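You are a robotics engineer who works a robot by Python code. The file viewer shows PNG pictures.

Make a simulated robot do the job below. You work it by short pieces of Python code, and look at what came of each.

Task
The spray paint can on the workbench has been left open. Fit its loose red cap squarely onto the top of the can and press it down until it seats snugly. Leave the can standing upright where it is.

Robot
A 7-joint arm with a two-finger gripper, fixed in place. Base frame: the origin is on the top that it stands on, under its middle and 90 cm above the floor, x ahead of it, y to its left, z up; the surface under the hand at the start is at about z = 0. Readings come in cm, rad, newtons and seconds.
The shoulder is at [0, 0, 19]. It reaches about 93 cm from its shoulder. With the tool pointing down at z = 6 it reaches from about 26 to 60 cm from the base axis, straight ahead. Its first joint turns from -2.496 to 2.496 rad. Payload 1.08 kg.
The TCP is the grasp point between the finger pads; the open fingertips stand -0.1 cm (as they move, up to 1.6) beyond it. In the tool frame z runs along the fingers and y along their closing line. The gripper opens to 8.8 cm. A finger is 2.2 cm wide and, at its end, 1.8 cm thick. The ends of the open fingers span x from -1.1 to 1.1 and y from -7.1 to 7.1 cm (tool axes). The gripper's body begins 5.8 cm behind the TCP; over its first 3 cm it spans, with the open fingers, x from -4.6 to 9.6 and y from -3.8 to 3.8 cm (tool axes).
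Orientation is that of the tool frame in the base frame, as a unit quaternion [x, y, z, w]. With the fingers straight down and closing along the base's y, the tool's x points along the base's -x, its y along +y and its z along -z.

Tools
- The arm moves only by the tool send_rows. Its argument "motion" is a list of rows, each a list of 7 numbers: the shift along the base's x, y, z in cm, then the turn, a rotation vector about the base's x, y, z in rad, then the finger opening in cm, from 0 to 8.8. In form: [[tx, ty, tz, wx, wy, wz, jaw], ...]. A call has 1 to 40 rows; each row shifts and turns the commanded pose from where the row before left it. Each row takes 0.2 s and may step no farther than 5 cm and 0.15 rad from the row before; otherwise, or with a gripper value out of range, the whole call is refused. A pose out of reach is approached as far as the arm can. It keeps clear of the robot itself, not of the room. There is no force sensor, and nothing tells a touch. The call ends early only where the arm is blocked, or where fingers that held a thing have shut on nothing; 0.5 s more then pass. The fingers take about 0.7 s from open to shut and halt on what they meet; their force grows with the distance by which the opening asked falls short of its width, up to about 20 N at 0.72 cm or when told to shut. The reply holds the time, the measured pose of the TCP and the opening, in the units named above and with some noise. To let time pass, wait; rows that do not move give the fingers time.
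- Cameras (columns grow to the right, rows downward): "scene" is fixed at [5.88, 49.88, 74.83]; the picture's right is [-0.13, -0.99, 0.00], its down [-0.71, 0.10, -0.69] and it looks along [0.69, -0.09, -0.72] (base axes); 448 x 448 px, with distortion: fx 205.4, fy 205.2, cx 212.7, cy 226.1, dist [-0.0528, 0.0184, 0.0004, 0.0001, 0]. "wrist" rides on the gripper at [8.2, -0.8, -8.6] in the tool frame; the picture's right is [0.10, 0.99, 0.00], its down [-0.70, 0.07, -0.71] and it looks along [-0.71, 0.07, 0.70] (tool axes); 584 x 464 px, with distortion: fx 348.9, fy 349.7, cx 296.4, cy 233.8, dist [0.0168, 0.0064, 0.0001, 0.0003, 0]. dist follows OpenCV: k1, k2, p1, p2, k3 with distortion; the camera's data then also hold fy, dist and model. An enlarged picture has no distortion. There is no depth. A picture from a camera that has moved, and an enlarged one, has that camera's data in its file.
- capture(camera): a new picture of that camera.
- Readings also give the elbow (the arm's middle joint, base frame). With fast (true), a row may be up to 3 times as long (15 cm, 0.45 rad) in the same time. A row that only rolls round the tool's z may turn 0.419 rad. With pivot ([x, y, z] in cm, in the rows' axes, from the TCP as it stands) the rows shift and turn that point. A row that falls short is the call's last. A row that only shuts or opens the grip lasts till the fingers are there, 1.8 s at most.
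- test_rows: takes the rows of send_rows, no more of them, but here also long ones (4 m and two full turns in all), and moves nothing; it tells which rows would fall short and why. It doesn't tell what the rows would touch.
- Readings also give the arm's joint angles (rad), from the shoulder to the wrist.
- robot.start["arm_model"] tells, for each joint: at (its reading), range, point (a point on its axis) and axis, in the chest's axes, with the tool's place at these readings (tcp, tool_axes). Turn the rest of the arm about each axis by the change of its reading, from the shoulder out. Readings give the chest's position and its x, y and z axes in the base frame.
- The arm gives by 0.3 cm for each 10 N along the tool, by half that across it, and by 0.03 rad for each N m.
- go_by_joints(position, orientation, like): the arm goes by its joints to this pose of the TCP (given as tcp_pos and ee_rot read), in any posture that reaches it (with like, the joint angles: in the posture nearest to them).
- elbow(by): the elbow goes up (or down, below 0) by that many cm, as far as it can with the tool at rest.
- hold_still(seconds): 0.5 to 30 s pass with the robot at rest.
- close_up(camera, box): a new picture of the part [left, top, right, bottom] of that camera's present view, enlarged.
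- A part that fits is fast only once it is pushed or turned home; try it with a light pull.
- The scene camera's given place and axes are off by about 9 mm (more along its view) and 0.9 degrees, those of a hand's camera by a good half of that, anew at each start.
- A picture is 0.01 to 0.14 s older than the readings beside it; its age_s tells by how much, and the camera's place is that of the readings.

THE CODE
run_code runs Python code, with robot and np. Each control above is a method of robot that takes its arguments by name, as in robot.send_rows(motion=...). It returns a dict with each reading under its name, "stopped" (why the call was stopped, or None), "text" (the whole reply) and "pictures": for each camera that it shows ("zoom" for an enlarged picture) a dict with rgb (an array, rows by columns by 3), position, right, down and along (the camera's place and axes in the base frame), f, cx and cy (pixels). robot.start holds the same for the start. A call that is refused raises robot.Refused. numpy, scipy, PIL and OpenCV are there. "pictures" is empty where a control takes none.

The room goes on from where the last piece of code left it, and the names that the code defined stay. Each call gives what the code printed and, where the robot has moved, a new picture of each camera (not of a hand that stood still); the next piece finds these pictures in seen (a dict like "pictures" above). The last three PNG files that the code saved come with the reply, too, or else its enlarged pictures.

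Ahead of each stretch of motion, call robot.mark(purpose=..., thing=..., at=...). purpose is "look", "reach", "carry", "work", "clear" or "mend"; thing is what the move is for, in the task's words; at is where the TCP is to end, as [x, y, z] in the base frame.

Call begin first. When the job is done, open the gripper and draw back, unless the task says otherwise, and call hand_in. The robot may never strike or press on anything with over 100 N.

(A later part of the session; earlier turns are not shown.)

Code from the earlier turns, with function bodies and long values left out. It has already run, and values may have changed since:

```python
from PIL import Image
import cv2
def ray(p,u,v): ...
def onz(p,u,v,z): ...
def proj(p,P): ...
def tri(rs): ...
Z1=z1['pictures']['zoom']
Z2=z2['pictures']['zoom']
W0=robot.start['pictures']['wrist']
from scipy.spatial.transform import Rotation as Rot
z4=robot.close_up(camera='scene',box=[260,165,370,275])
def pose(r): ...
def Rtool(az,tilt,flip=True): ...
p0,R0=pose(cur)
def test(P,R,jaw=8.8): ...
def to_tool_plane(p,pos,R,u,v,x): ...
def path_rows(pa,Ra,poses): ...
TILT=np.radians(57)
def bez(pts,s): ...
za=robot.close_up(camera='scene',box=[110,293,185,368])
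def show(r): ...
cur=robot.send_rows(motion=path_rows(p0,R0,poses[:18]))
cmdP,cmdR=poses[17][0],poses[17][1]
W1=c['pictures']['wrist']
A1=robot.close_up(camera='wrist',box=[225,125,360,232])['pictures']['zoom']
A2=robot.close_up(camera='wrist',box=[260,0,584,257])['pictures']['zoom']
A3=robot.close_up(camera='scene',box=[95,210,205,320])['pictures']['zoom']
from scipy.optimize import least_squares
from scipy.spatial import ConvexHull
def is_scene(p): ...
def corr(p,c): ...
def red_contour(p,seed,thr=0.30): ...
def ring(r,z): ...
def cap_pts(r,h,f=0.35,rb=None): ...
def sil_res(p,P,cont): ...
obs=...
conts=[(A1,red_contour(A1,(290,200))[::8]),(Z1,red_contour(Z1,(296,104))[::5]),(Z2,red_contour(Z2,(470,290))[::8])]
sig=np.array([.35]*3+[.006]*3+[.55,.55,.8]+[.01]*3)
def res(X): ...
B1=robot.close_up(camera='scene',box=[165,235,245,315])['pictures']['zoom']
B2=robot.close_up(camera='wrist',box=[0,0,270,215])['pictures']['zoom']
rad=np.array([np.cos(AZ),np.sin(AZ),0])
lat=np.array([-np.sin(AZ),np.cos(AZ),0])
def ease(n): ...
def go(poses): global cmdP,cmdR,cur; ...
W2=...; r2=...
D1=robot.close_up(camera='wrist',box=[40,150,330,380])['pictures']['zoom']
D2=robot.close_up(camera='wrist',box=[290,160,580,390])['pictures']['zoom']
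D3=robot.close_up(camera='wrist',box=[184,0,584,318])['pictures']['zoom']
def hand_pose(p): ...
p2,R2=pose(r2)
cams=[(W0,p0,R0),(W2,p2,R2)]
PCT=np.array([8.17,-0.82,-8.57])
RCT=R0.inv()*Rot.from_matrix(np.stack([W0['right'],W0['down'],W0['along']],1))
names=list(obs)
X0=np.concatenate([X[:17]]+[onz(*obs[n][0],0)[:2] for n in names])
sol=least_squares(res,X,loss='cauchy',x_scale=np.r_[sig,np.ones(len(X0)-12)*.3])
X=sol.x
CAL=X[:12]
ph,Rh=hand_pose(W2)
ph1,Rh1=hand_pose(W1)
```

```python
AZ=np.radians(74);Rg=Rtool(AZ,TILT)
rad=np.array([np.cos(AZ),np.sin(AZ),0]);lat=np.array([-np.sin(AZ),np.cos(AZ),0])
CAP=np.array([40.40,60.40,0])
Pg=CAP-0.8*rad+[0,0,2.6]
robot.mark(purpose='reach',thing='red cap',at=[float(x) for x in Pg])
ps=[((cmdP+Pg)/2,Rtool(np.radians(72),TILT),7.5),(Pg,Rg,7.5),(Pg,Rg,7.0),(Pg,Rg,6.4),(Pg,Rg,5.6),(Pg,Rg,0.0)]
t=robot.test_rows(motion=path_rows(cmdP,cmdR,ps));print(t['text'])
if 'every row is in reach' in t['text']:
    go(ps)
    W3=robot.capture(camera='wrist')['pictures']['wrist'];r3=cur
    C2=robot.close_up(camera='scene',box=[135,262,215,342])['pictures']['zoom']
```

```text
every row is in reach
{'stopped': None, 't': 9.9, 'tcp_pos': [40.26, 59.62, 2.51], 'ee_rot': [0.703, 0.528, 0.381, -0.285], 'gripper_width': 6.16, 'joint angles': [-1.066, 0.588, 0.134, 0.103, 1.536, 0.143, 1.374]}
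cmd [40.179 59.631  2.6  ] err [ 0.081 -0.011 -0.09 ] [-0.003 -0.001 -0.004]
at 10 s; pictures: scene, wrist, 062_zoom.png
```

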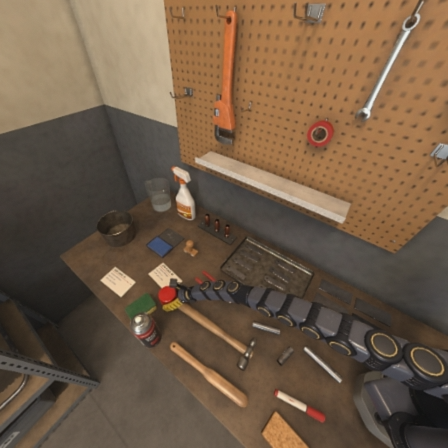

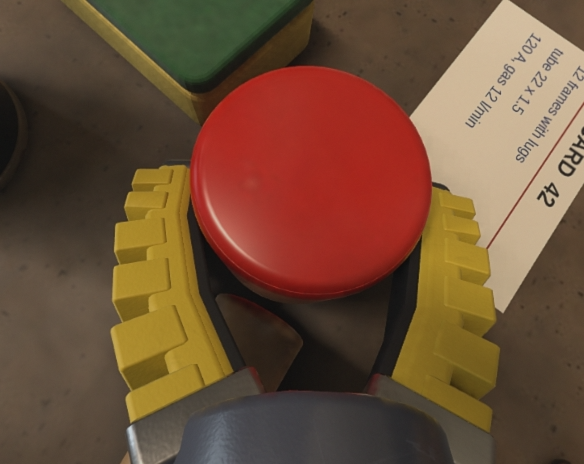

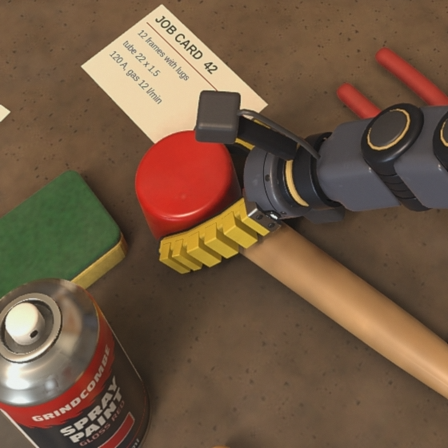

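```python
ZA=za['pictures']['zoom']
E1=robot.close_up(camera='wrist',box=[150,45,480,307])['pictures']['zoom']
def ring_res(p,c,r,pts):
    uv=proj(p,ring(r,0)+c);H=ConvexHull(uv)
    return (np.array(pts,float)@H.equations[:,:2].T+H.equations[:,2]).max(1)
canobs={'base':[(ZA,[(215,320),(240,324),(270,316),(295,292),(306,260)]),(B2,[(270,430),(320,420),(355,393),(371,355),(362,320)]),(W2,[(3,78),(27,105),(35,135),(25,172),(3,196)])],
'label':[(ZA,[(131,226),(150,243),(180,249),(210,240),(238,215),(253,185),(254,150)]),(B2,[(2,235),(60,240),(120,228),(170,195),(200,150),(205,100)])],
'cup':[(ZA,[(144,170),(215,158),(183,128),(174,200)]),(B2,[(2,125),(40,118),(75,92),(92,50),(80,10)])]}
def cres(Y):
    out=[]
    for k,(r,h) in dict(base=(Y[2],0.2),label=(Y[3],Y[4]),cup=(Y[5],Y[6])).items():
        for p,pts in canobs[k]: out.append(ring_res(corr(p,CAL),np.array([Y[0],Y[1],h]),r,pts))
    return np.concatenate(out)
s=least_squares(cres,[28,66.5,3.2,3.2,15,1.6,17]);Y=s.x;print(Y,s.fun)
Image.fromarray(cv2.resize(ZA['rgb'][90:340,100:330],None,fx=4,fy=4,interpolation=cv2.INTER_CUBIC)).save('can.png')
Image.fromarray(cv2.resize(B2['rgb'],None,fx=2,fy=2,interpolation=cv2.INTER_CUBIC)).save('can2.png')
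Image.fromarray(E1['rgb']).save('e1.png')
```

```text
[27.794 66.115  3.38   3.205 14.39   1.701 16.225] [-2.03  -2.491  0.03   0.712 -0.779 -2.641 -4.409 -2.358  0.707 -0.252 -2.973 -0.136  3.503  6.016  4.941 -0.001  1.169  2.772  3.155  1.687  0.224
 -1.632 -0.136 -1.192  0.795  0.402 -0.517 -2.941 -0.525 -1.866 -2.267  0.488 -0.418  0.955 -0.331 -0.611  2.28 ]
at 10 s; pictures: can.png, can2.png, e1.png
```

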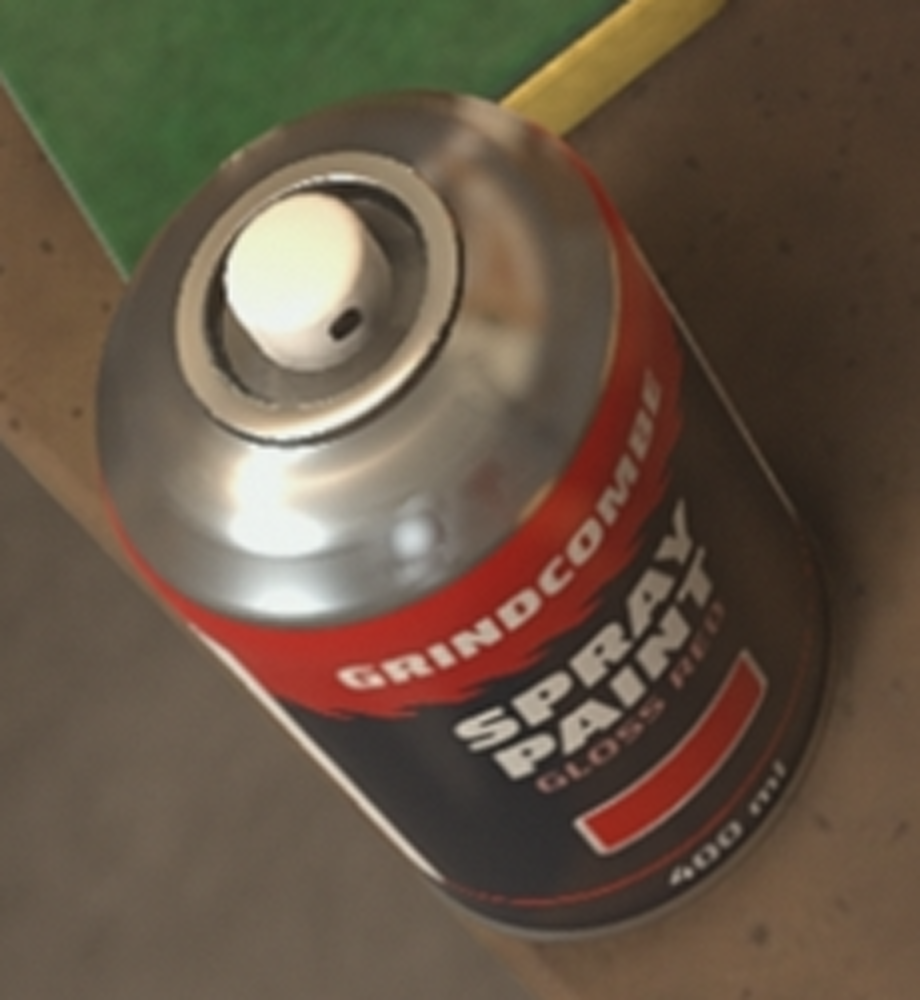

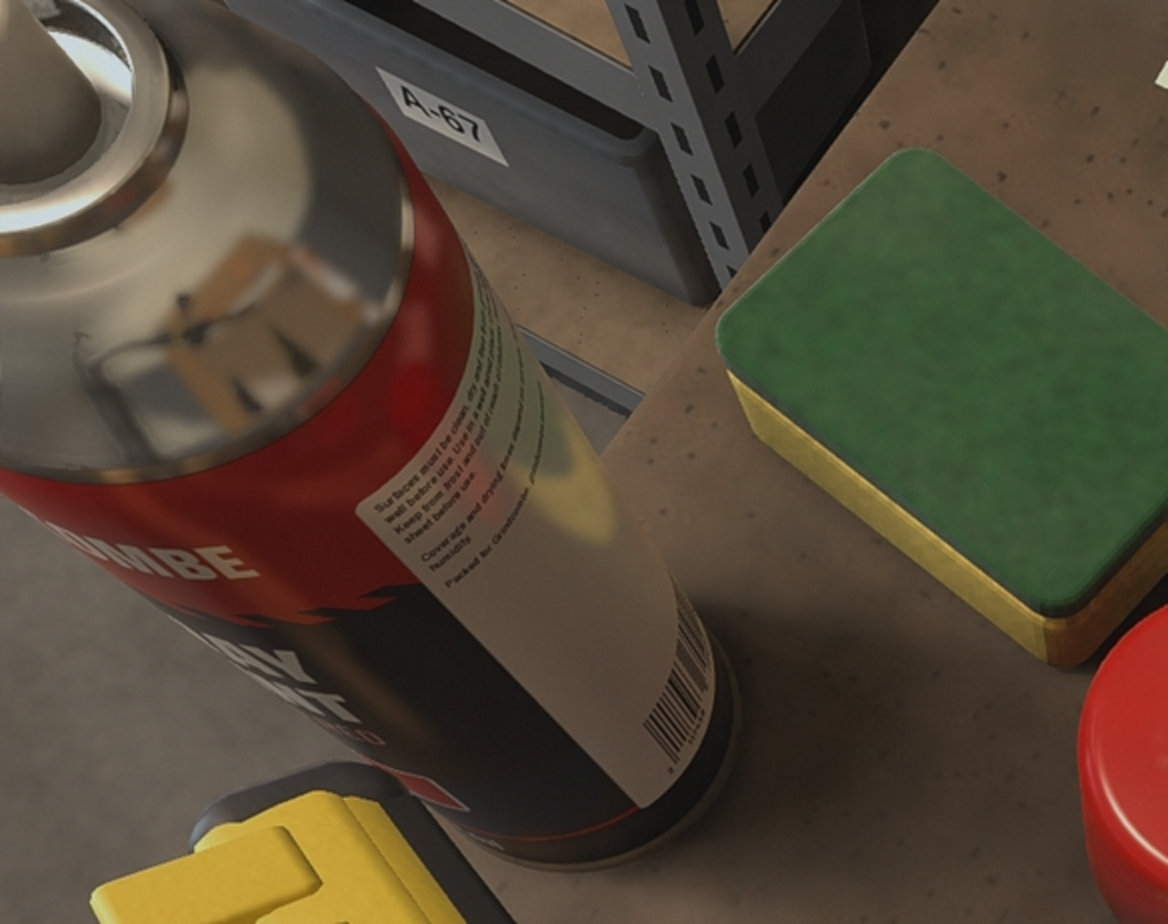

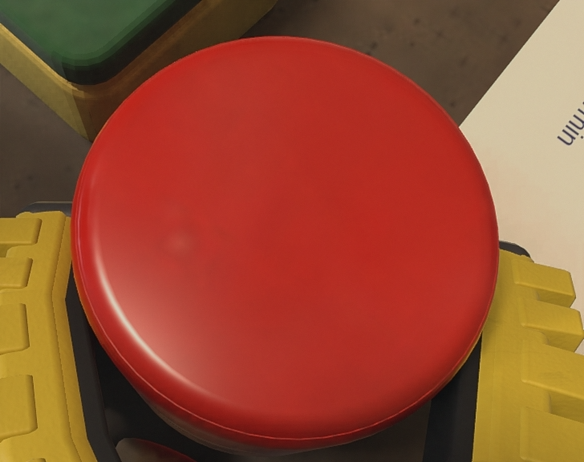

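```python
CAN=np.array([Y[0],Y[1],0])
print('nozzle top',[ (z,proj(corr(ZA,CAL),CAN+[0,0,z])[0]) for z in (17,17.5,18,18.5)])
Pabove=CAN-0.8*rad+[0,0,22.3]
im=W3['rgb'].copy()
for f,z,col in [(0.15,21,(255,0,0)),(0.28,22.5,(0,255,0)),(0.4,23,(0,255,255))]:
    P=Pg*(1-f)+Pabove*f;P[2]=z;P-=rad*0.5
    for u,v in proj(corr(W3,CAL),np.r_[ring(3.25,14.4),ring(1.7,16.2),ring(3.25,0)]+CAN-(P-Pg)): cv2.circle(im,(int(u),int(v)),1,col,-1)
Image.fromarray(im).save('sim.png')
```

```text
nozzle top [(17, array([176.515, 155.809])), (17.5, array([173.9  , 152.009])), (18, array([171.25 , 148.159])), (18.5, array([168.564, 144.257]))]
at 10 s; pictures: sim.png
```

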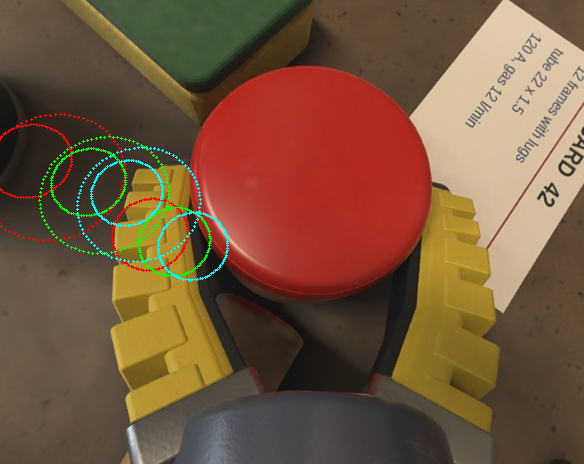

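```python
robot.mark(purpose='carry',thing='red cap',at=[float(x) for x in CAN-0.8*rad+[0,0,17.5]])
Pw=Pg*0.75+Pabove*0.25-2.3*rad;Pw[2]=22.0
ps=[(bez([cmdP,cmdP+[0,0,16],Pw],s),Rg,0.0) for s in ease(11)]
t=robot.test_rows(motion=path_rows(cmdP,cmdR,ps+[(Pabove,Rg,0.0),(Pabove-[0,0,7],Rg,0.0)]));print(t['text'])
if 'every row is in reach' in t['text']:
    go(ps)
    W4=robot.capture(camera='wrist')['pictures']['wrist'];r4=cur
    E2=robot.close_up(camera='wrist',box=[150,45,480,307])['pictures']['zoom']
    F1=robot.close_up(camera='wrist',box=[0,60,220,235])['pictures']['zoom']
    C3=robot.close_up(camera='scene',box=[110,250,210,350])['pictures']['zoom']
    for a in (W4,E2,F1): print(hand_pose(a)[0])
```

```text
every row is in reach
{'stopped': None, 't': 12.5, 'tcp_pos': [36.33, 58.92, 22.07], 'ee_rot': [0.702, 0.529, 0.382, -0.286], 'gripper_width': 6.16, 'joint angles': [-1.007, 0.361, 0.079, 0.269, 1.426, 0.103, 1.417]}
cmd [36.394 58.849 22.   ] err [-0.064  0.071  0.07 ] [-0.001 -0.002 -0.001]
[36.256 58.824 22.078]
[36.256 58.824 22.078]
[36.256 58.824 22.078]
at 13 s; pictures: scene, wrist, 068_zoom.png, 069_zoom.png, 070_zoom.png
```

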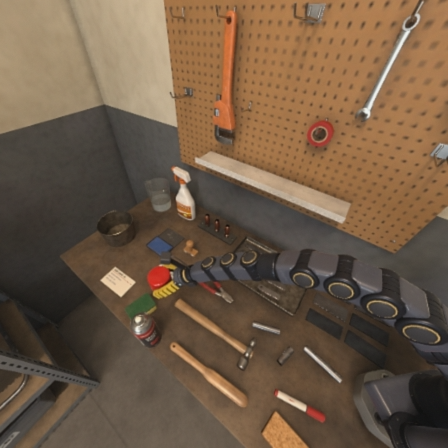

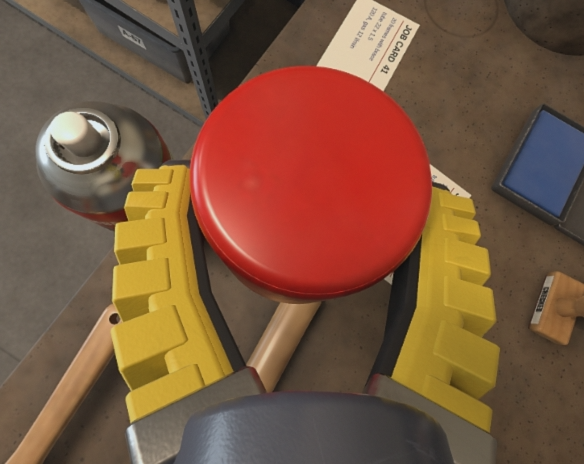

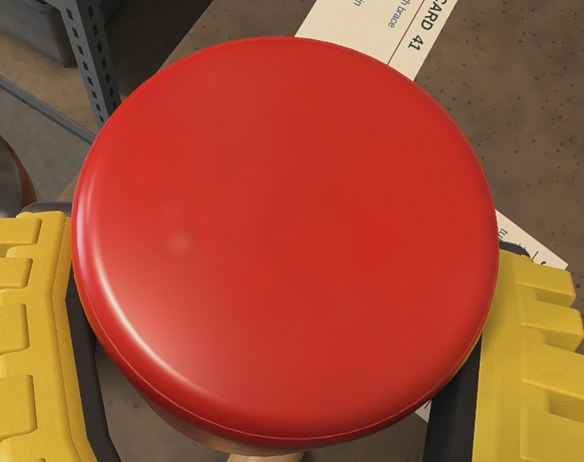

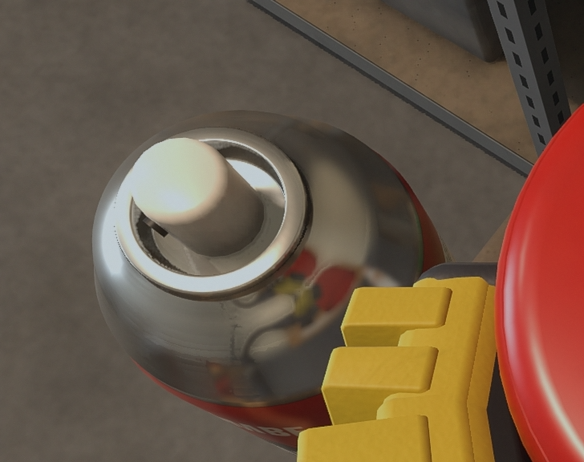

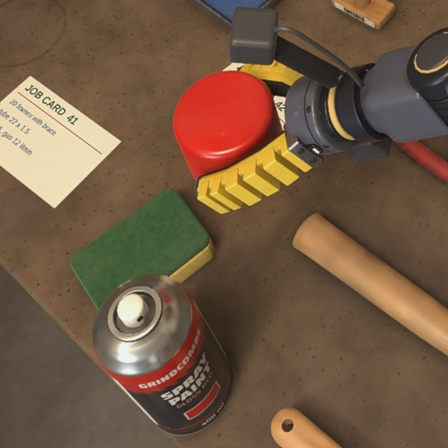

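```python
F2=robot.close_up(camera='wrist',box=[20,95,190,230])['pictures']['zoom']
C4=robot.close_up(camera='scene',box=[125,240,200,315])['pictures']['zoom']
F3=robot.close_up(camera='wrist',box=[300,0,584,226])['pictures']['zoom']
def up(p,name,k=2): Image.fromarray(cv2.resize(p['rgb'],None,fx=k,fy=k,interpolation=cv2.INTER_CUBIC)).save(name)
up(F2,'f2.png');up(C4,'c4.png');up(F3,'f3.png')
```

```text
at 13 s; pictures: f2.png, c4.png, f3.png
```

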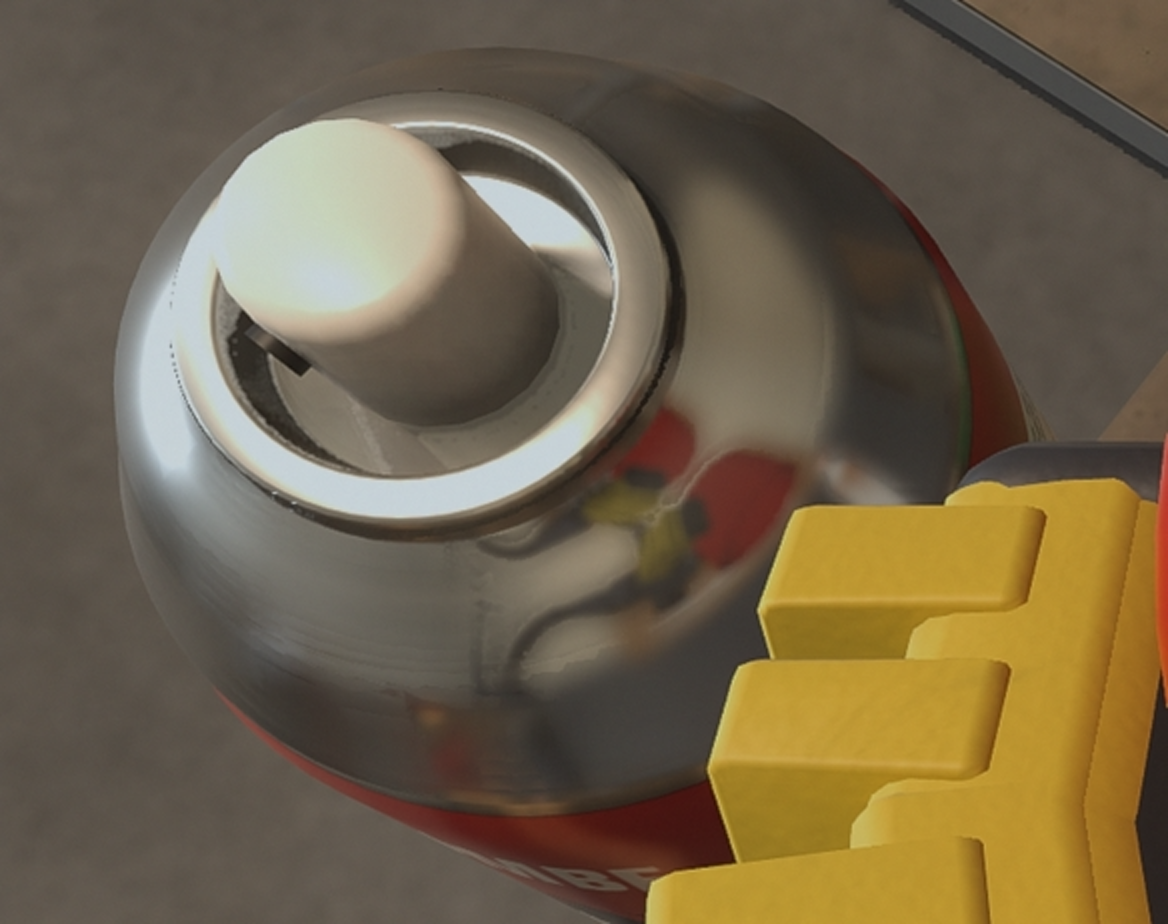

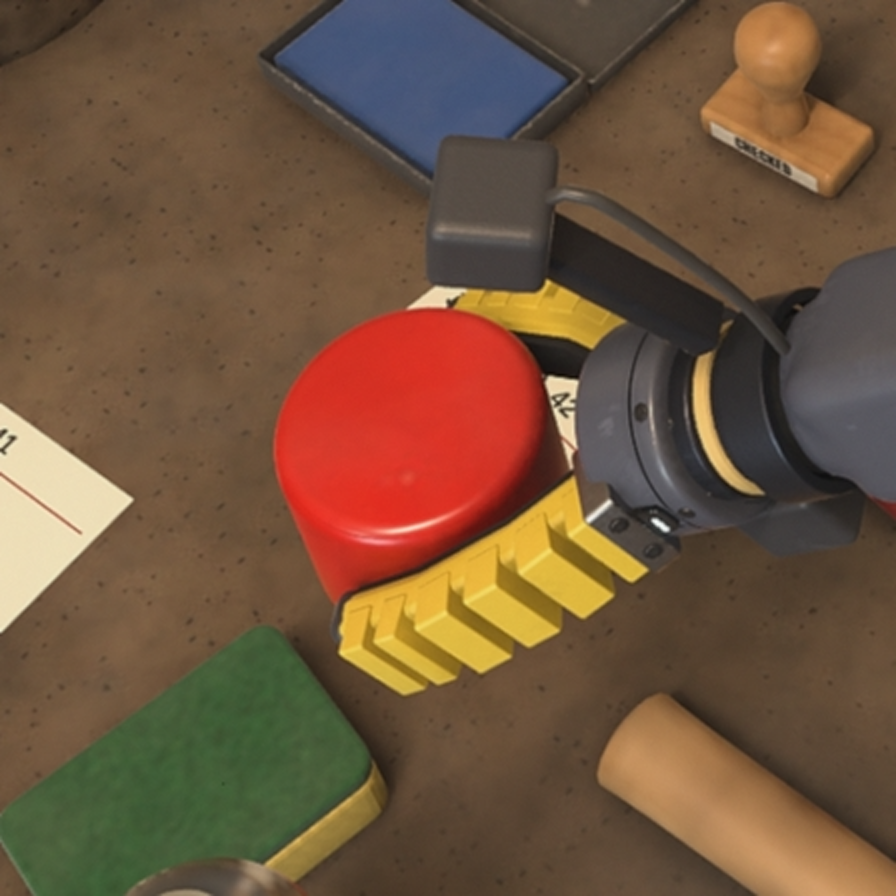

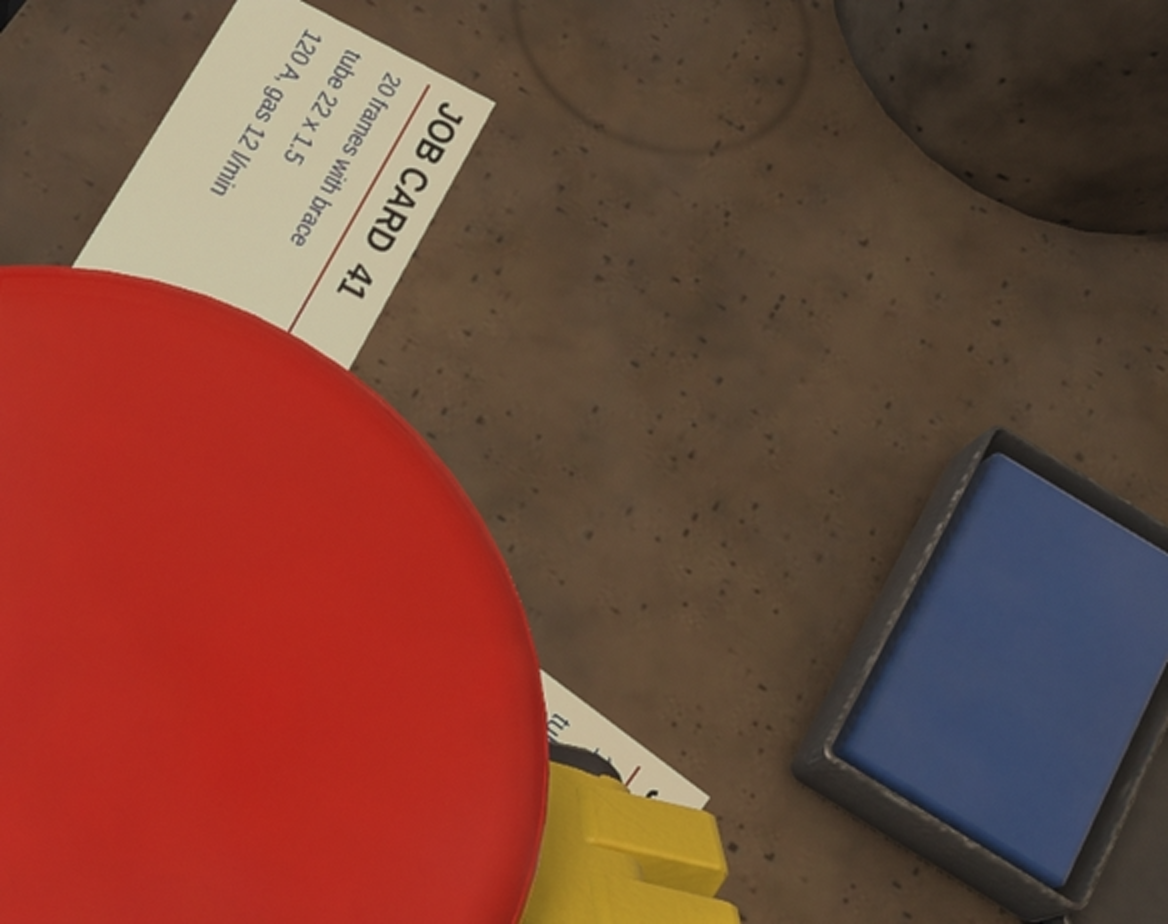

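```python
def h2(pts,k=2,o=(0,0)): return [((u+.5)/k-.5+o[0],(v+.5)/k-.5+o[1]) for u,v in pts]
VW=[W0,W1,W2,W3,W4]
VR=[robot.start,None,r2,r3,r4]
def prior_pose(w,r):
    p,R=hand_pose(w)
    if r is not None:
        pr,Rr=pose(r);p=(p+pr)/2;R=Rot.concatenate([R,Rr]).mean()
    return p,R
rel=[(pose(r)[1].inv().apply(w['position']-pose(r)[0]),pose(r)[1].inv()*Rot.from_matrix(np.stack([w['right'],w['down'],w['along']],1))) for w,r in zip(VW,VR) if r is not None]
print([a for a,b in rel]);RCT=Rot.concatenate([b for a,b in rel]).mean()
VP=[prior_pose(w,r) for w,r in zip(VW,VR)]
def vidx(p): return int(np.argmin([np.linalg.norm(p['position']-w['position']) for w in VW]))
obs['B']+= [(F3,*h2([(711,797)])[0])]
obs['Lt']+=[(F3,*h2([(640,767)])[0])]
obs['B2']=[(F3,*h2([(495,103)])[0]),(A3,86,230),(C3,30,76)]
obs['A2']+=[(C4,*h2([(133,499)])[0]),(C3,121,142)]
obs['D2']+=[(C3,55.5,207.5)]
obs['C']+=[(W3,505,-1)];obs['A']+=[(W3,502,313)]
names=list(obs)
canobs={'base':[(ZA,h2([(480,926),(560,940),(640,922),(720,868),(790,780),(822,690)],4,(100,90))),(B2,h2([(520,862),(590,869),(660,846),(715,797),(741,725),(730,660)]))],
'label':[(ZA,h2([(150,565),(210,612),(300,630),(400,608),(500,545),(580,430),(612,330),(610,230)],4,(100,90))),(B2,h2([(4,468),(120,484),(240,456),(340,390),(400,300),(413,210)])),
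 (F2,h2([(260,733),(350,782),(450,809),(530,816),(620,808),(700,784),(971,440),(968,370),(940,276),(890,197)]))],
'cup':[(ZA,h2([(176,335),(350,152),(458,260),(280,438)],4,(100,90))),(F2,h2([(170,320),(195,415),(272,490),(410,524),(560,484),(650,385),(669,290),(635,187),(540,108),(430,91)])),(B2,h2([(4,235),(100,208),(155,150),(170,90),(150,25)]))],
'cupin':[(F2,h2([(213,325),(250,418),(330,468),(420,476),(520,445),(595,365),(613,285),(590,205),(520,147),(440,126)])),(B2,h2([(4,206),(70,188),(120,138),(133,85),(110,25)]))]}
def sel(ct,f): return ct[f(ct[:,0],ct[:,1])]
cE2=sel(red_contour(E2,(290,230),0.33),lambda u,v:(v<230)|((u>440)&(v<335))|((v>350)&(u<425)&(u>110)&~((u>170)&(u<320))))[::10]
cE1=sel(red_contour(E1,(290,230),0.33),lambda u,v:(v<230)|((u>440)&(v<335)))[::10]
cC4=sel(red_contour(C4,(205,215),0.36),lambda u,v:(v<235)|((u<170)&(v<295)))[::6]
tconts=[(A1,sel(conts[0][1],lambda u,v:v<370)),(Z1,sel(conts[1][1],lambda u,v:~((u>330)&(v>125)))),(Z2,sel(conts[2][1],lambda u,v:(u>410))),(D3,sel(conts[3][1],lambda u,v:v<360))]
lay={};x0=[];sc=[]
def add(n,v,s):
    v=np.atleast_1d(np.array(v,float));lay[n]=slice(len(x0),len(x0)+len(v));x0.extend(v);sc.extend(np.ones(len(v))*s)
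add('cal',CAL,sig);add('z0',0,.1)
vs=np.array([.05]*3+[.002]*3)
for i in range(5): add('v%d'%i,np.zeros(6),vs)
add('cap',[40.4,60.4,3.2,4.87,.35],.1);add('inh',np.r_[VP[3][1].inv().apply(CAP-VP[3][0]),0,0],np.array([.1,.1,.1,.01,.01]))
add('can',[27.8,66.1,3.25,3.25,14.4,1.6,16.3,1.3],.1)
for n in names: add(n,onz(*obs[n][0],0)[:2],.1)
def vpose(x,i):
    d=x[lay['v%d'%i]];return VP[i][0]+d[:3],Rot.from_rotvec(d[3:])*VP[i][1]
def cam(x,p):
    if is_scene(p): return corr(p,x[:12])
    P,R=vpose(x,vidx(p));q=dict(p);q['position']=P+R.apply(PCT);q['right'],q['down'],q['along']=(R*RCT).as_matrix().T
    return corr(q,x[:12])
def cap_in_hand(x,P,R):
    d=x[lay['inh']];return P+R.apply(d[:3]),R*Rg.inv()*Rot.from_rotvec([d[3],d[4],0])
def bres(x,det=False):
    o={};z0=x[lay['z0']][0]
    o['prior']=np.r_[x[:12]/sig,z0/0.15,(x[lay['cap']][4]-.35)/.1]
    o['views']=np.concatenate([x[lay['v%d'%i]]/vs*(0.5 if i==1 else 1) for i in range(5)])
    o['pts']=np.concatenate([(proj(cam(x,p),np.r_[x[lay[n]],z0+.03])[0]-[u,v])/1.0 for n in names for p,u,v in obs[n]])
    cx_,cy_,r,h,f=x[lay['cap']];P=cap_pts(r,h,f)
    o['captable']=np.concatenate([sil_res(cam(x,p),P+[cx_,cy_,z0],ct)/2.5 for p,ct in tconts])
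    out=[]
    for p,ct,i in ((E1,cE1,3),(E2,cE2,4),(C4,cC4,4)):
        b,Rc=cap_in_hand(x,*vpose(x,i));out.append(sil_res(cam(x,p),Rc.apply(P)+b,ct)/2.5)
    o['caphand']=np.concatenate(out)
    b,Rc=cap_in_hand(x,*vpose(x,3));o['ontable']=np.r_[(b[2]-z0)/.05,Rc.apply([0,0,1])[:2]/.015]
    c=x[lay['can']];out=[]
    for k,(rr,hh) in dict(base=(c[2],z0+.1),label=(c[3],c[4]),cup=(c[5],c[6]),cupin=(c[7],c[6])).items():
        for p,pts in canobs[k]: out.append(ring_res(cam(x,p),np.array([c[0],c[1],hh]),rr,pts)/1.5)
    o['can']=np.concatenate(out)
    P0_,R0_=vpose(x,0);w=cam(x,W0);out=[]
    for a,b in (((97,185),(508,215)),((235,365),(390,372)),((23,207),(571,248))):
        A=to_tool_plane(w,P0_,R0_,*a,1.1);B=to_tool_plane(w,P0_,R0_,*b,1.1);out+=[(A[1]+B[1])/.15,(A[2]-B[2])/.1]
    o['sym']=np.array(out)
    return o if det else np.concatenate(list(o.values()))
S=least_squares(bres,np.array(x0),x_scale=np.array(sc),loss='soft_l1',f_scale=1.5,max_nfev=40);xb=S.x
cov=np.linalg.inv(S.jac.T@S.jac);sd=np.sqrt(np.diag(cov))
for k in ('cal','z0','cap','inh','can','v1','v3','v4'): print(k,xb[lay[k]],'sd',sd[lay[k]])
for k,v in bres(xb,True).items(): print(k,len(v),np.sqrt(np.mean(v**2)).round(2),np.abs(v).max().round(2))
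b,Rc=cap_in_hand(xb,*vpose(xb,4));print('cap bottom',b,'axis',Rc.apply([0,0,1]),'delta',xb[lay['can']][:2]-b[:2])
print('at grasp',cap_in_hand(xb,*vpose(xb,3))[0])
smp=np.random.multivariate_normal(xb,cov,200);print('sd delta',np.std([s_[lay['can']][:2]-cap_in_hand(s_,*vpose(s_,4))[0][:2] for s_ in smp],0))
print('nozzle',tri([ray(cam(xb,F2),*h2([(333,220)])[0]),ray(cam(xb,ZA),*h2([(293,260)],4,(100,90))[0])]))
```

```text
[array([ 8.14 , -0.827, -8.548]), array([ 8.106, -0.865, -8.672]), array([ 8.255, -0.875, -8.777]), array([ 8.121, -0.815, -8.668])]
cal [-0.262  0.111  0.701  0.004 -0.004  0.001  0.744 -0.407 -0.944 -0.008  0.012 -0.002] sd [0.055 0.13  0.155 0.002 0.002 0.003 0.255 0.174 0.269 0.002 0.003 0.003]
z0 [-0.01] sd [0.137]
cap [40.258 60.284  3.186  5.159  0.404] sd [0.075 0.123 0.012 0.075 0.082]
inh [-1.775 -0.074  2.11   0.013 -0.001] sd [0.107 0.055 0.163 0.007 0.008]
can [27.61  66.224  3.317  3.147 14.424  1.654 16.544  1.32 ] sd [0.089 0.151 0.037 0.016 0.151 0.01  0.147 0.01 ]
v1 [ 0.027 -0.07  -0.001  0.001  0.004 -0.   ] sd [0.049 0.055 0.05  0.003 0.002 0.002]
v3 [ 0.006  0.008  0.021 -0.    -0.     0.   ] sd [0.041 0.04  0.041 0.002 0.002 0.002]
v4 [ 0.01   0.005 -0.029 -0.    -0.     0.   ] sd [0.037 0.039 0.044 0.002 0.002 0.002]
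prior 14 0.92 2.0
views 30 0.37 1.06
pts 62 3.32 25.78
captable 292 0.31 1.66
caphand 201 0.56 5.03
ontable 3 0.43 0.73
can 70 0.77 2.34
sym 6 0.57 0.93
cap bottom [36.472 59.657 19.406] axis [-0.003 -0.012  1.   ] delta [-8.862  6.567]
at grasp [40.383 60.371 -0.014]
sd delta [0.046 0.057]
nozzle (array([27.602, 66.222, 17.636]), [np.float64(0.026873758765244622), np.float64(0.02687375876524076)])
at 13 s; pictures: none, as the robot has not moved
```

```python
rs=bres(xb,True)['pts'].reshape(-1,2);i=0
for n in names:
    keep=[]
    for o_ in obs[n]:
        if np.abs(rs[i]).max()>3: print(n,o_[1:],rs[i])
        else: keep.append(o_)
        i+=1
    obs[n]=keep
tconts+= [(A1,np.array([(150,372),(285,440),(330,433),(375,410),(405,378)]*3,float)),(D3,np.array([(150,402),(195,404),(235,389),(75,362)]*3,float)),(Z2,np.array([(259,270),(265,235),(272,316),(310,354)]*3,float))]
add('rb',3.2,.1)
_cp=cap_pts
def bres2(x,det=False):
    global cap_pts
    cap_pts=lambda r,h,f: _cp(r,h,f,x[-1])
    try: return bres(x,det)
    finally: cap_pts=_cp
S=least_squares(bres2,np.r_[xb,3.2],x_scale=np.array(sc),loss='soft_l1',f_scale=1.5,max_nfev=40);xb=S.x
cov=np.linalg.inv(S.jac.T@S.jac);sd=np.sqrt(np.diag(cov))
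for k in ('cal','z0','cap','rb','inh','can','v1','v3','v4'): print(k,xb[lay[k]],'sd',sd[lay[k]])
for k,v in bres2(xb,True).items(): print(k,len(v),np.sqrt(np.mean(v**2)).round(2),np.abs(v).max().round(2))
b,Rc=cap_in_hand(xb,*vpose(xb,4));print('cap bottom',b,'axis',Rc.apply([0,0,1]),'delta',xb[lay['can']][:2]-b[:2],'tcp',vpose(xb,4)[0],cmdP)
```

```text
Lt (328.5, 215) [-25.782  -0.018]
cal [-0.211  0.187  0.7    0.007 -0.007  0.003  0.822 -0.451 -1.109 -0.009  0.012  0.001] sd [0.053 0.132 0.155 0.002 0.002 0.003 0.258 0.173 0.266 0.002 0.003 0.003]
z0 [0.023] sd [0.137]
cap [40.283 60.261  3.2    5.079  0.419] sd [0.074 0.124 0.013 0.073 0.088]
rb [3.243] sd [0.014]
inh [-1.742 -0.038  2.073  0.018 -0.003] sd [0.107 0.054 0.165 0.008 0.008]
can [27.595 66.234  3.33   3.155 14.411  1.661 16.548  1.326] sd [0.089 0.153 0.037 0.016 0.151 0.01  0.147 0.01 ]
v1 [ 0.052 -0.155  0.045  0.002  0.005 -0.001] sd [0.049 0.058 0.047 0.003 0.002 0.002]
v3 [ 0.006 -0.001  0.022  0.    -0.001  0.   ] sd [0.04  0.04  0.041 0.002 0.002 0.002]
v4 [ 0.005 -0.001 -0.011 -0.001  0.    -0.001] sd [0.037 0.039 0.042 0.002 0.002 0.002]
prior 14 1.04 2.0
views 30 0.48 1.55
pts 60 0.53 2.09
captable 331 0.44 2.1
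caphand 201 0.61 5.35
ontable 3 0.65 1.04
can 70 0.78 2.54
sym 6 0.51 0.78
cap bottom [36.498 59.626 19.472] axis [-0.005 -0.016  1.   ] delta [-8.903  6.607] tcp [36.312 58.862 22.064] [36.394 58.849 22.   ]
at 13 s; pictures: none, as the robot has not moved
```

```python
Pt=np.array([27.43,65.49,18.6])
top=Pt.copy();top[2]=23.0
ps=[(bez([cmdP,top+[1.0,-0.8,0],top,top-[0,0,1],Pt],s),Rg,0.0) for s in ease(12)]
print(np.array([p-Pt+[0,0,16] for p,_,_ in ps]))
t=robot.test_rows(motion=path_rows(cmdP,cmdR,ps));print(t['text'])
if 'every row is in reach' in t['text']:
    go(ps)
    W5=robot.capture(camera='wrist')['pictures']['wrist'];r5=cur
    E3=robot.close_up(camera='wrist',box=[200,230,420,405])['pictures']['zoom']
    C5=robot.close_up(camera='scene',box=[110,285,185,360])['pictures']['zoom']
    print(hand_pose(W5)[0])
    up(C5,'c5.png');up(E3,'e3.png')
```

```text
[[ 7.699 -5.713 19.557]
 [ 6.018 -4.476 19.758]
 [ 4.28  -3.195 19.94 ]
 [ 2.757 -2.067 20.043]
 [ 1.592 -1.201 20.015]
 [ 0.81  -0.615 19.812]
 [ 0.353 -0.27  19.415]
 [ 0.126 -0.097 18.828]
 [ 0.033 -0.026 18.093]
 [ 0.005 -0.004 17.291]
 [ 0.    -0.    16.546]
 [ 0.     0.    16.   ]]
every row is in reach
{'stopped': None, 't': 15.4, 'tcp_pos': [27.47, 65.53, 18.66], 'ee_rot': [0.702, 0.529, 0.383, -0.286], 'gripper_width': 6.16, 'joint angles': [-0.866, 0.405, -0.209, 0.227, 1.686, 0.035, 1.555]}
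cmd [27.43 65.49 18.6 ] err [0.04 0.04 0.06] [ 0.    -0.004 -0.002]
[27.345 65.478 18.71 ]
at 15 s; pictures: scene, wrist, c5.png, e3.png
```

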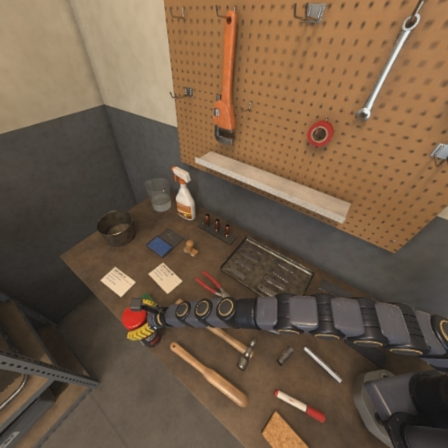

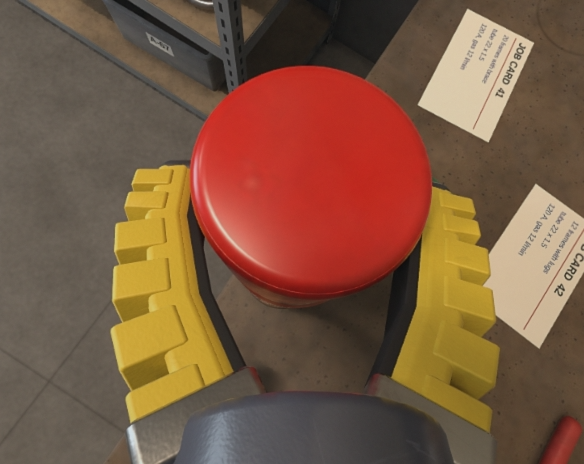

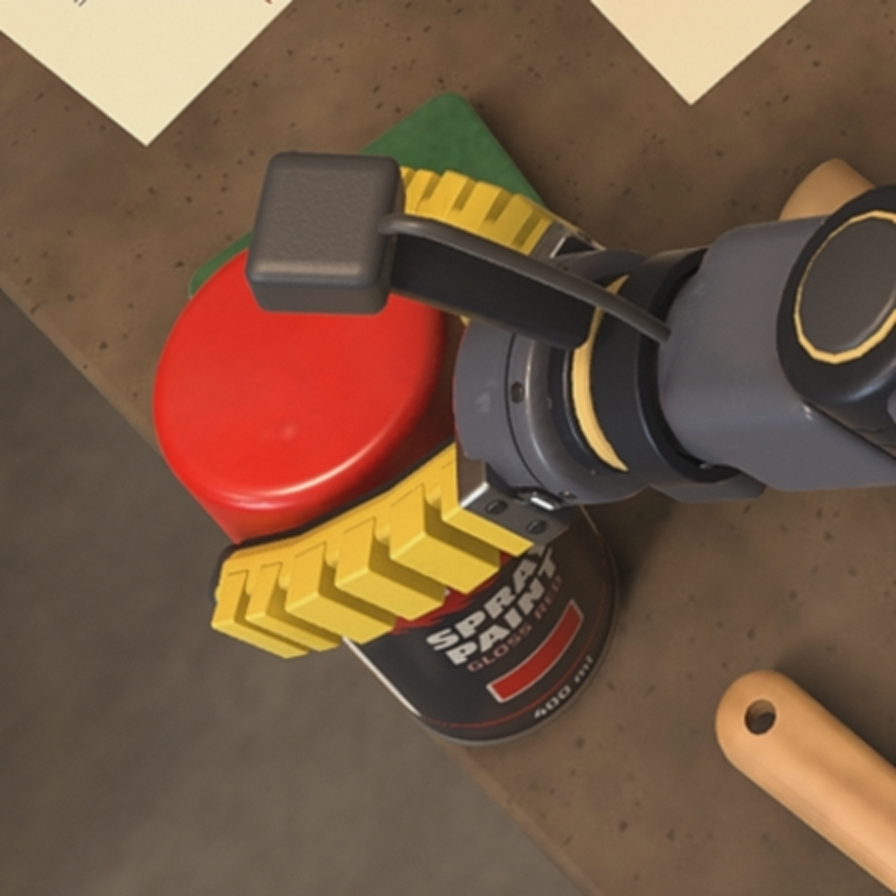

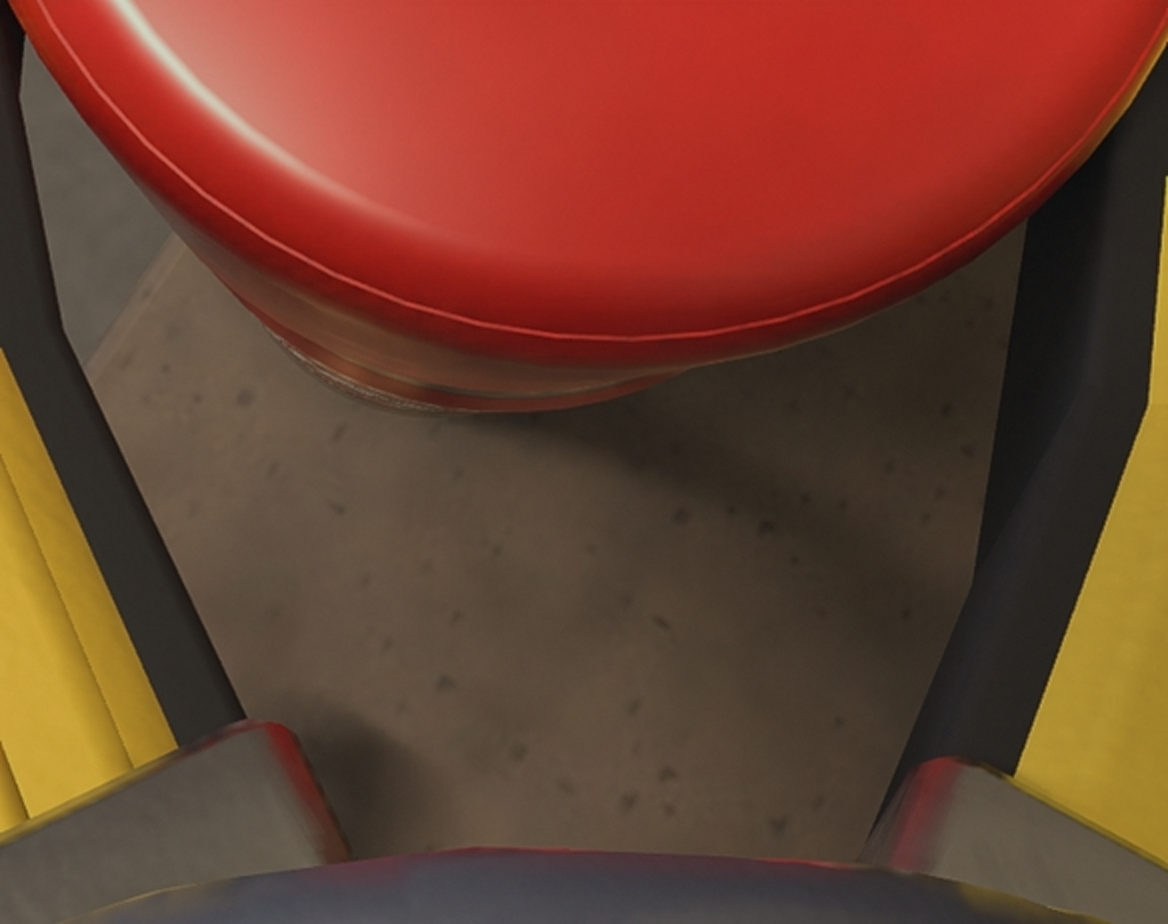

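```python
CAL=xb[:12];capd=xb[lay['cap']];cand=xb[lay['can']];CPTS=_cp(capd[2],capd[3],capd[4],xb[-1])
CAN=np.r_[cand[:2],0]
P5,R5=prior_pose(W5,r5)
b,Rc=cap_in_hand(xb,P5,R5);print('bottom',b,'off',b[:2]-cand[:2])
def wcam(p,P,R):
    q=dict(p);q['position']=P+R.apply(PCT);q['right'],q['down'],q['along']=(R*RCT).as_matrix().T
    return corr(q,CAL)
def overlay(q,sets,k=2):
    im=cv2.resize(q['rgb'],None,fx=k,fy=k,interpolation=cv2.INTER_CUBIC)
    for P,col in sets:
        for u,v in proj(q,P): cv2.circle(im,(int(round((u+.5)*k-.5)),int(round((v+.5)*k-.5))),1,col,-1)
    return im
sets=[(Rc.apply(np.r_[ring(xb[-1],0),ring(capd[2],capd[3]-capd[4])])+b,(0,255,255)),(np.r_[ring(cand[2],.1),ring(cand[3],cand[4])]+CAN,(0,255,0))]
Image.fromarray(overlay(corr(C5,CAL),sets)).save('o1.png')
Image.fromarray(overlay(wcam(E3,P5,R5),sets)[:500]).save('o2.png')
ct=sel(red_contour(C5,(140,200),0.36),lambda u,v:(u<118)&(v<268))
s=least_squares(lambda d:sil_res(corr(C5,CAL),Rc.apply(CPTS)+b+[d[0],d[1],0],ct),[0,0],loss='soft_l1');print('scene shift',s.x)
```

```text
bottom [27.595 66.273 16.095] off [0.    0.039]
scene shift [-0.145  0.156]
at 15 s; pictures: o1.png, o2.png
```

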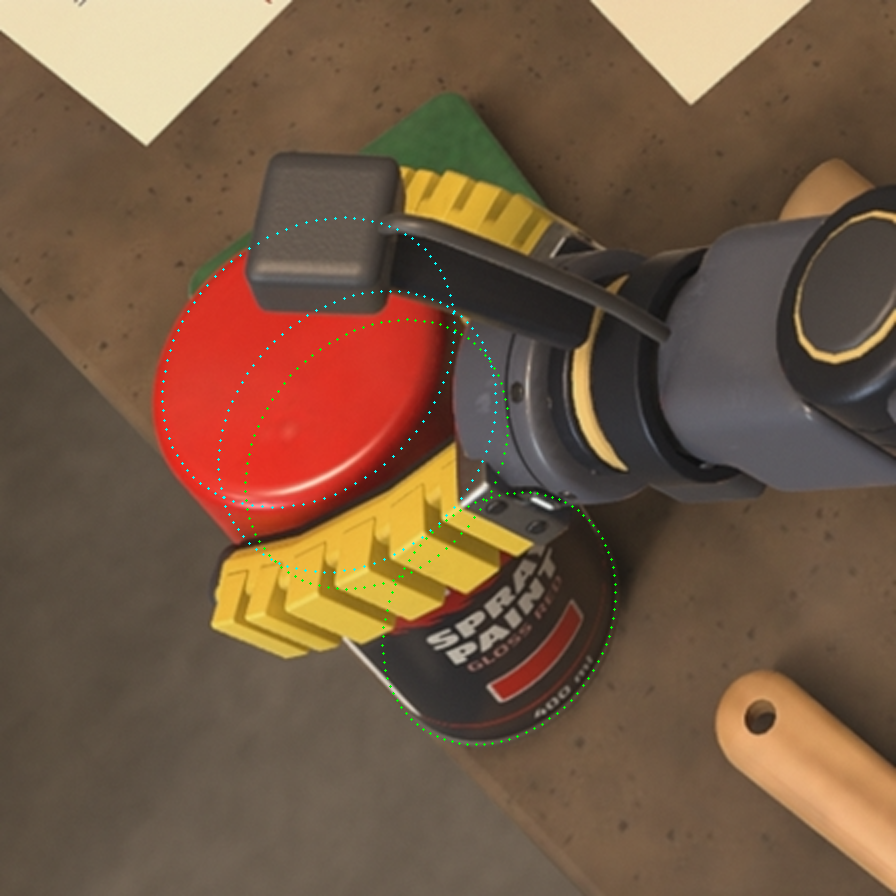

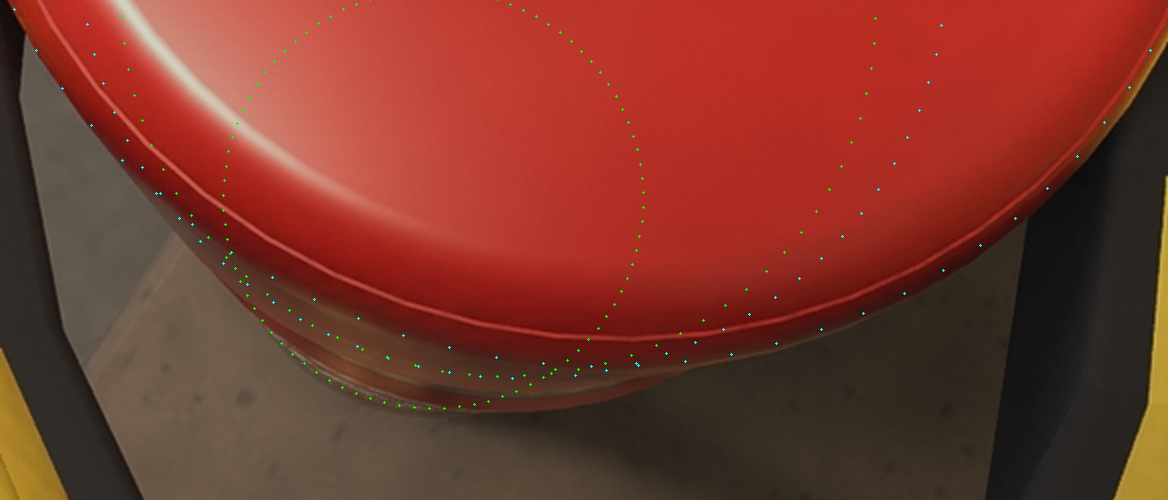

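```python
F5=robot.close_up(camera='wrist',box=[384,0,584,159])['pictures']['zoom']
F6=robot.close_up(camera='wrist',box=[344,170,584,361])['pictures']['zoom']
def corner(p,u,v,w=7):
    g=cv2.cvtColor(p['rgb'],cv2.COLOR_RGB2GRAY)
    c=cv2.cornerSubPix(g,np.array([[[u,v]]],np.float32),(w,w),(-1,-1),(3,50,0.01))
    return tuple(float(a) for a in c[0,0])
for F,ns in ((F5,['A2','B2','D2']),(F6,['A','C'])):
    for n in ns:
        uv=proj(wcam(F,P5,R5),np.r_[xb[lay[n]],.05])[0];print(n,uv,corner(F,*uv))
Image.fromarray(np.concatenate([F5['rgb'][:460],F6['rgb'][:460]],1)).save('f56.png')
Image.fromarray(cv2.resize(E2['rgb'][340:462,90:470],None,fx=3,fy=3,interpolation=cv2.INTER_CUBIC)).save('e2.png')
Image.fromarray(overlay(cam(xb,B2),[(np.r_[ring(cand[2],.1),ring(cand[3],cand[4])]+CAN,(0,255,0)),(np.r_[ring(3.3,13.5),ring(3.3,10),ring(3.3,6)]+CAN,(0,255,255))])).save('b2.png')
```

```text
A2 [306.18  408.811] (307.9203186035156, 411.173828125)
B2 [432.659 125.51 ] (435.1785888671875, 126.7711181640625)
D2 [102.192 300.578] (102.1295394897461, 301.3961181640625)
A [471.366 426.602] (471.821533203125, 428.8628234863281)
C [464.96   34.284] (465.3265380859375, 33.66358947753906)
at 15 s; pictures: f56.png, e2.png, b2.png
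```

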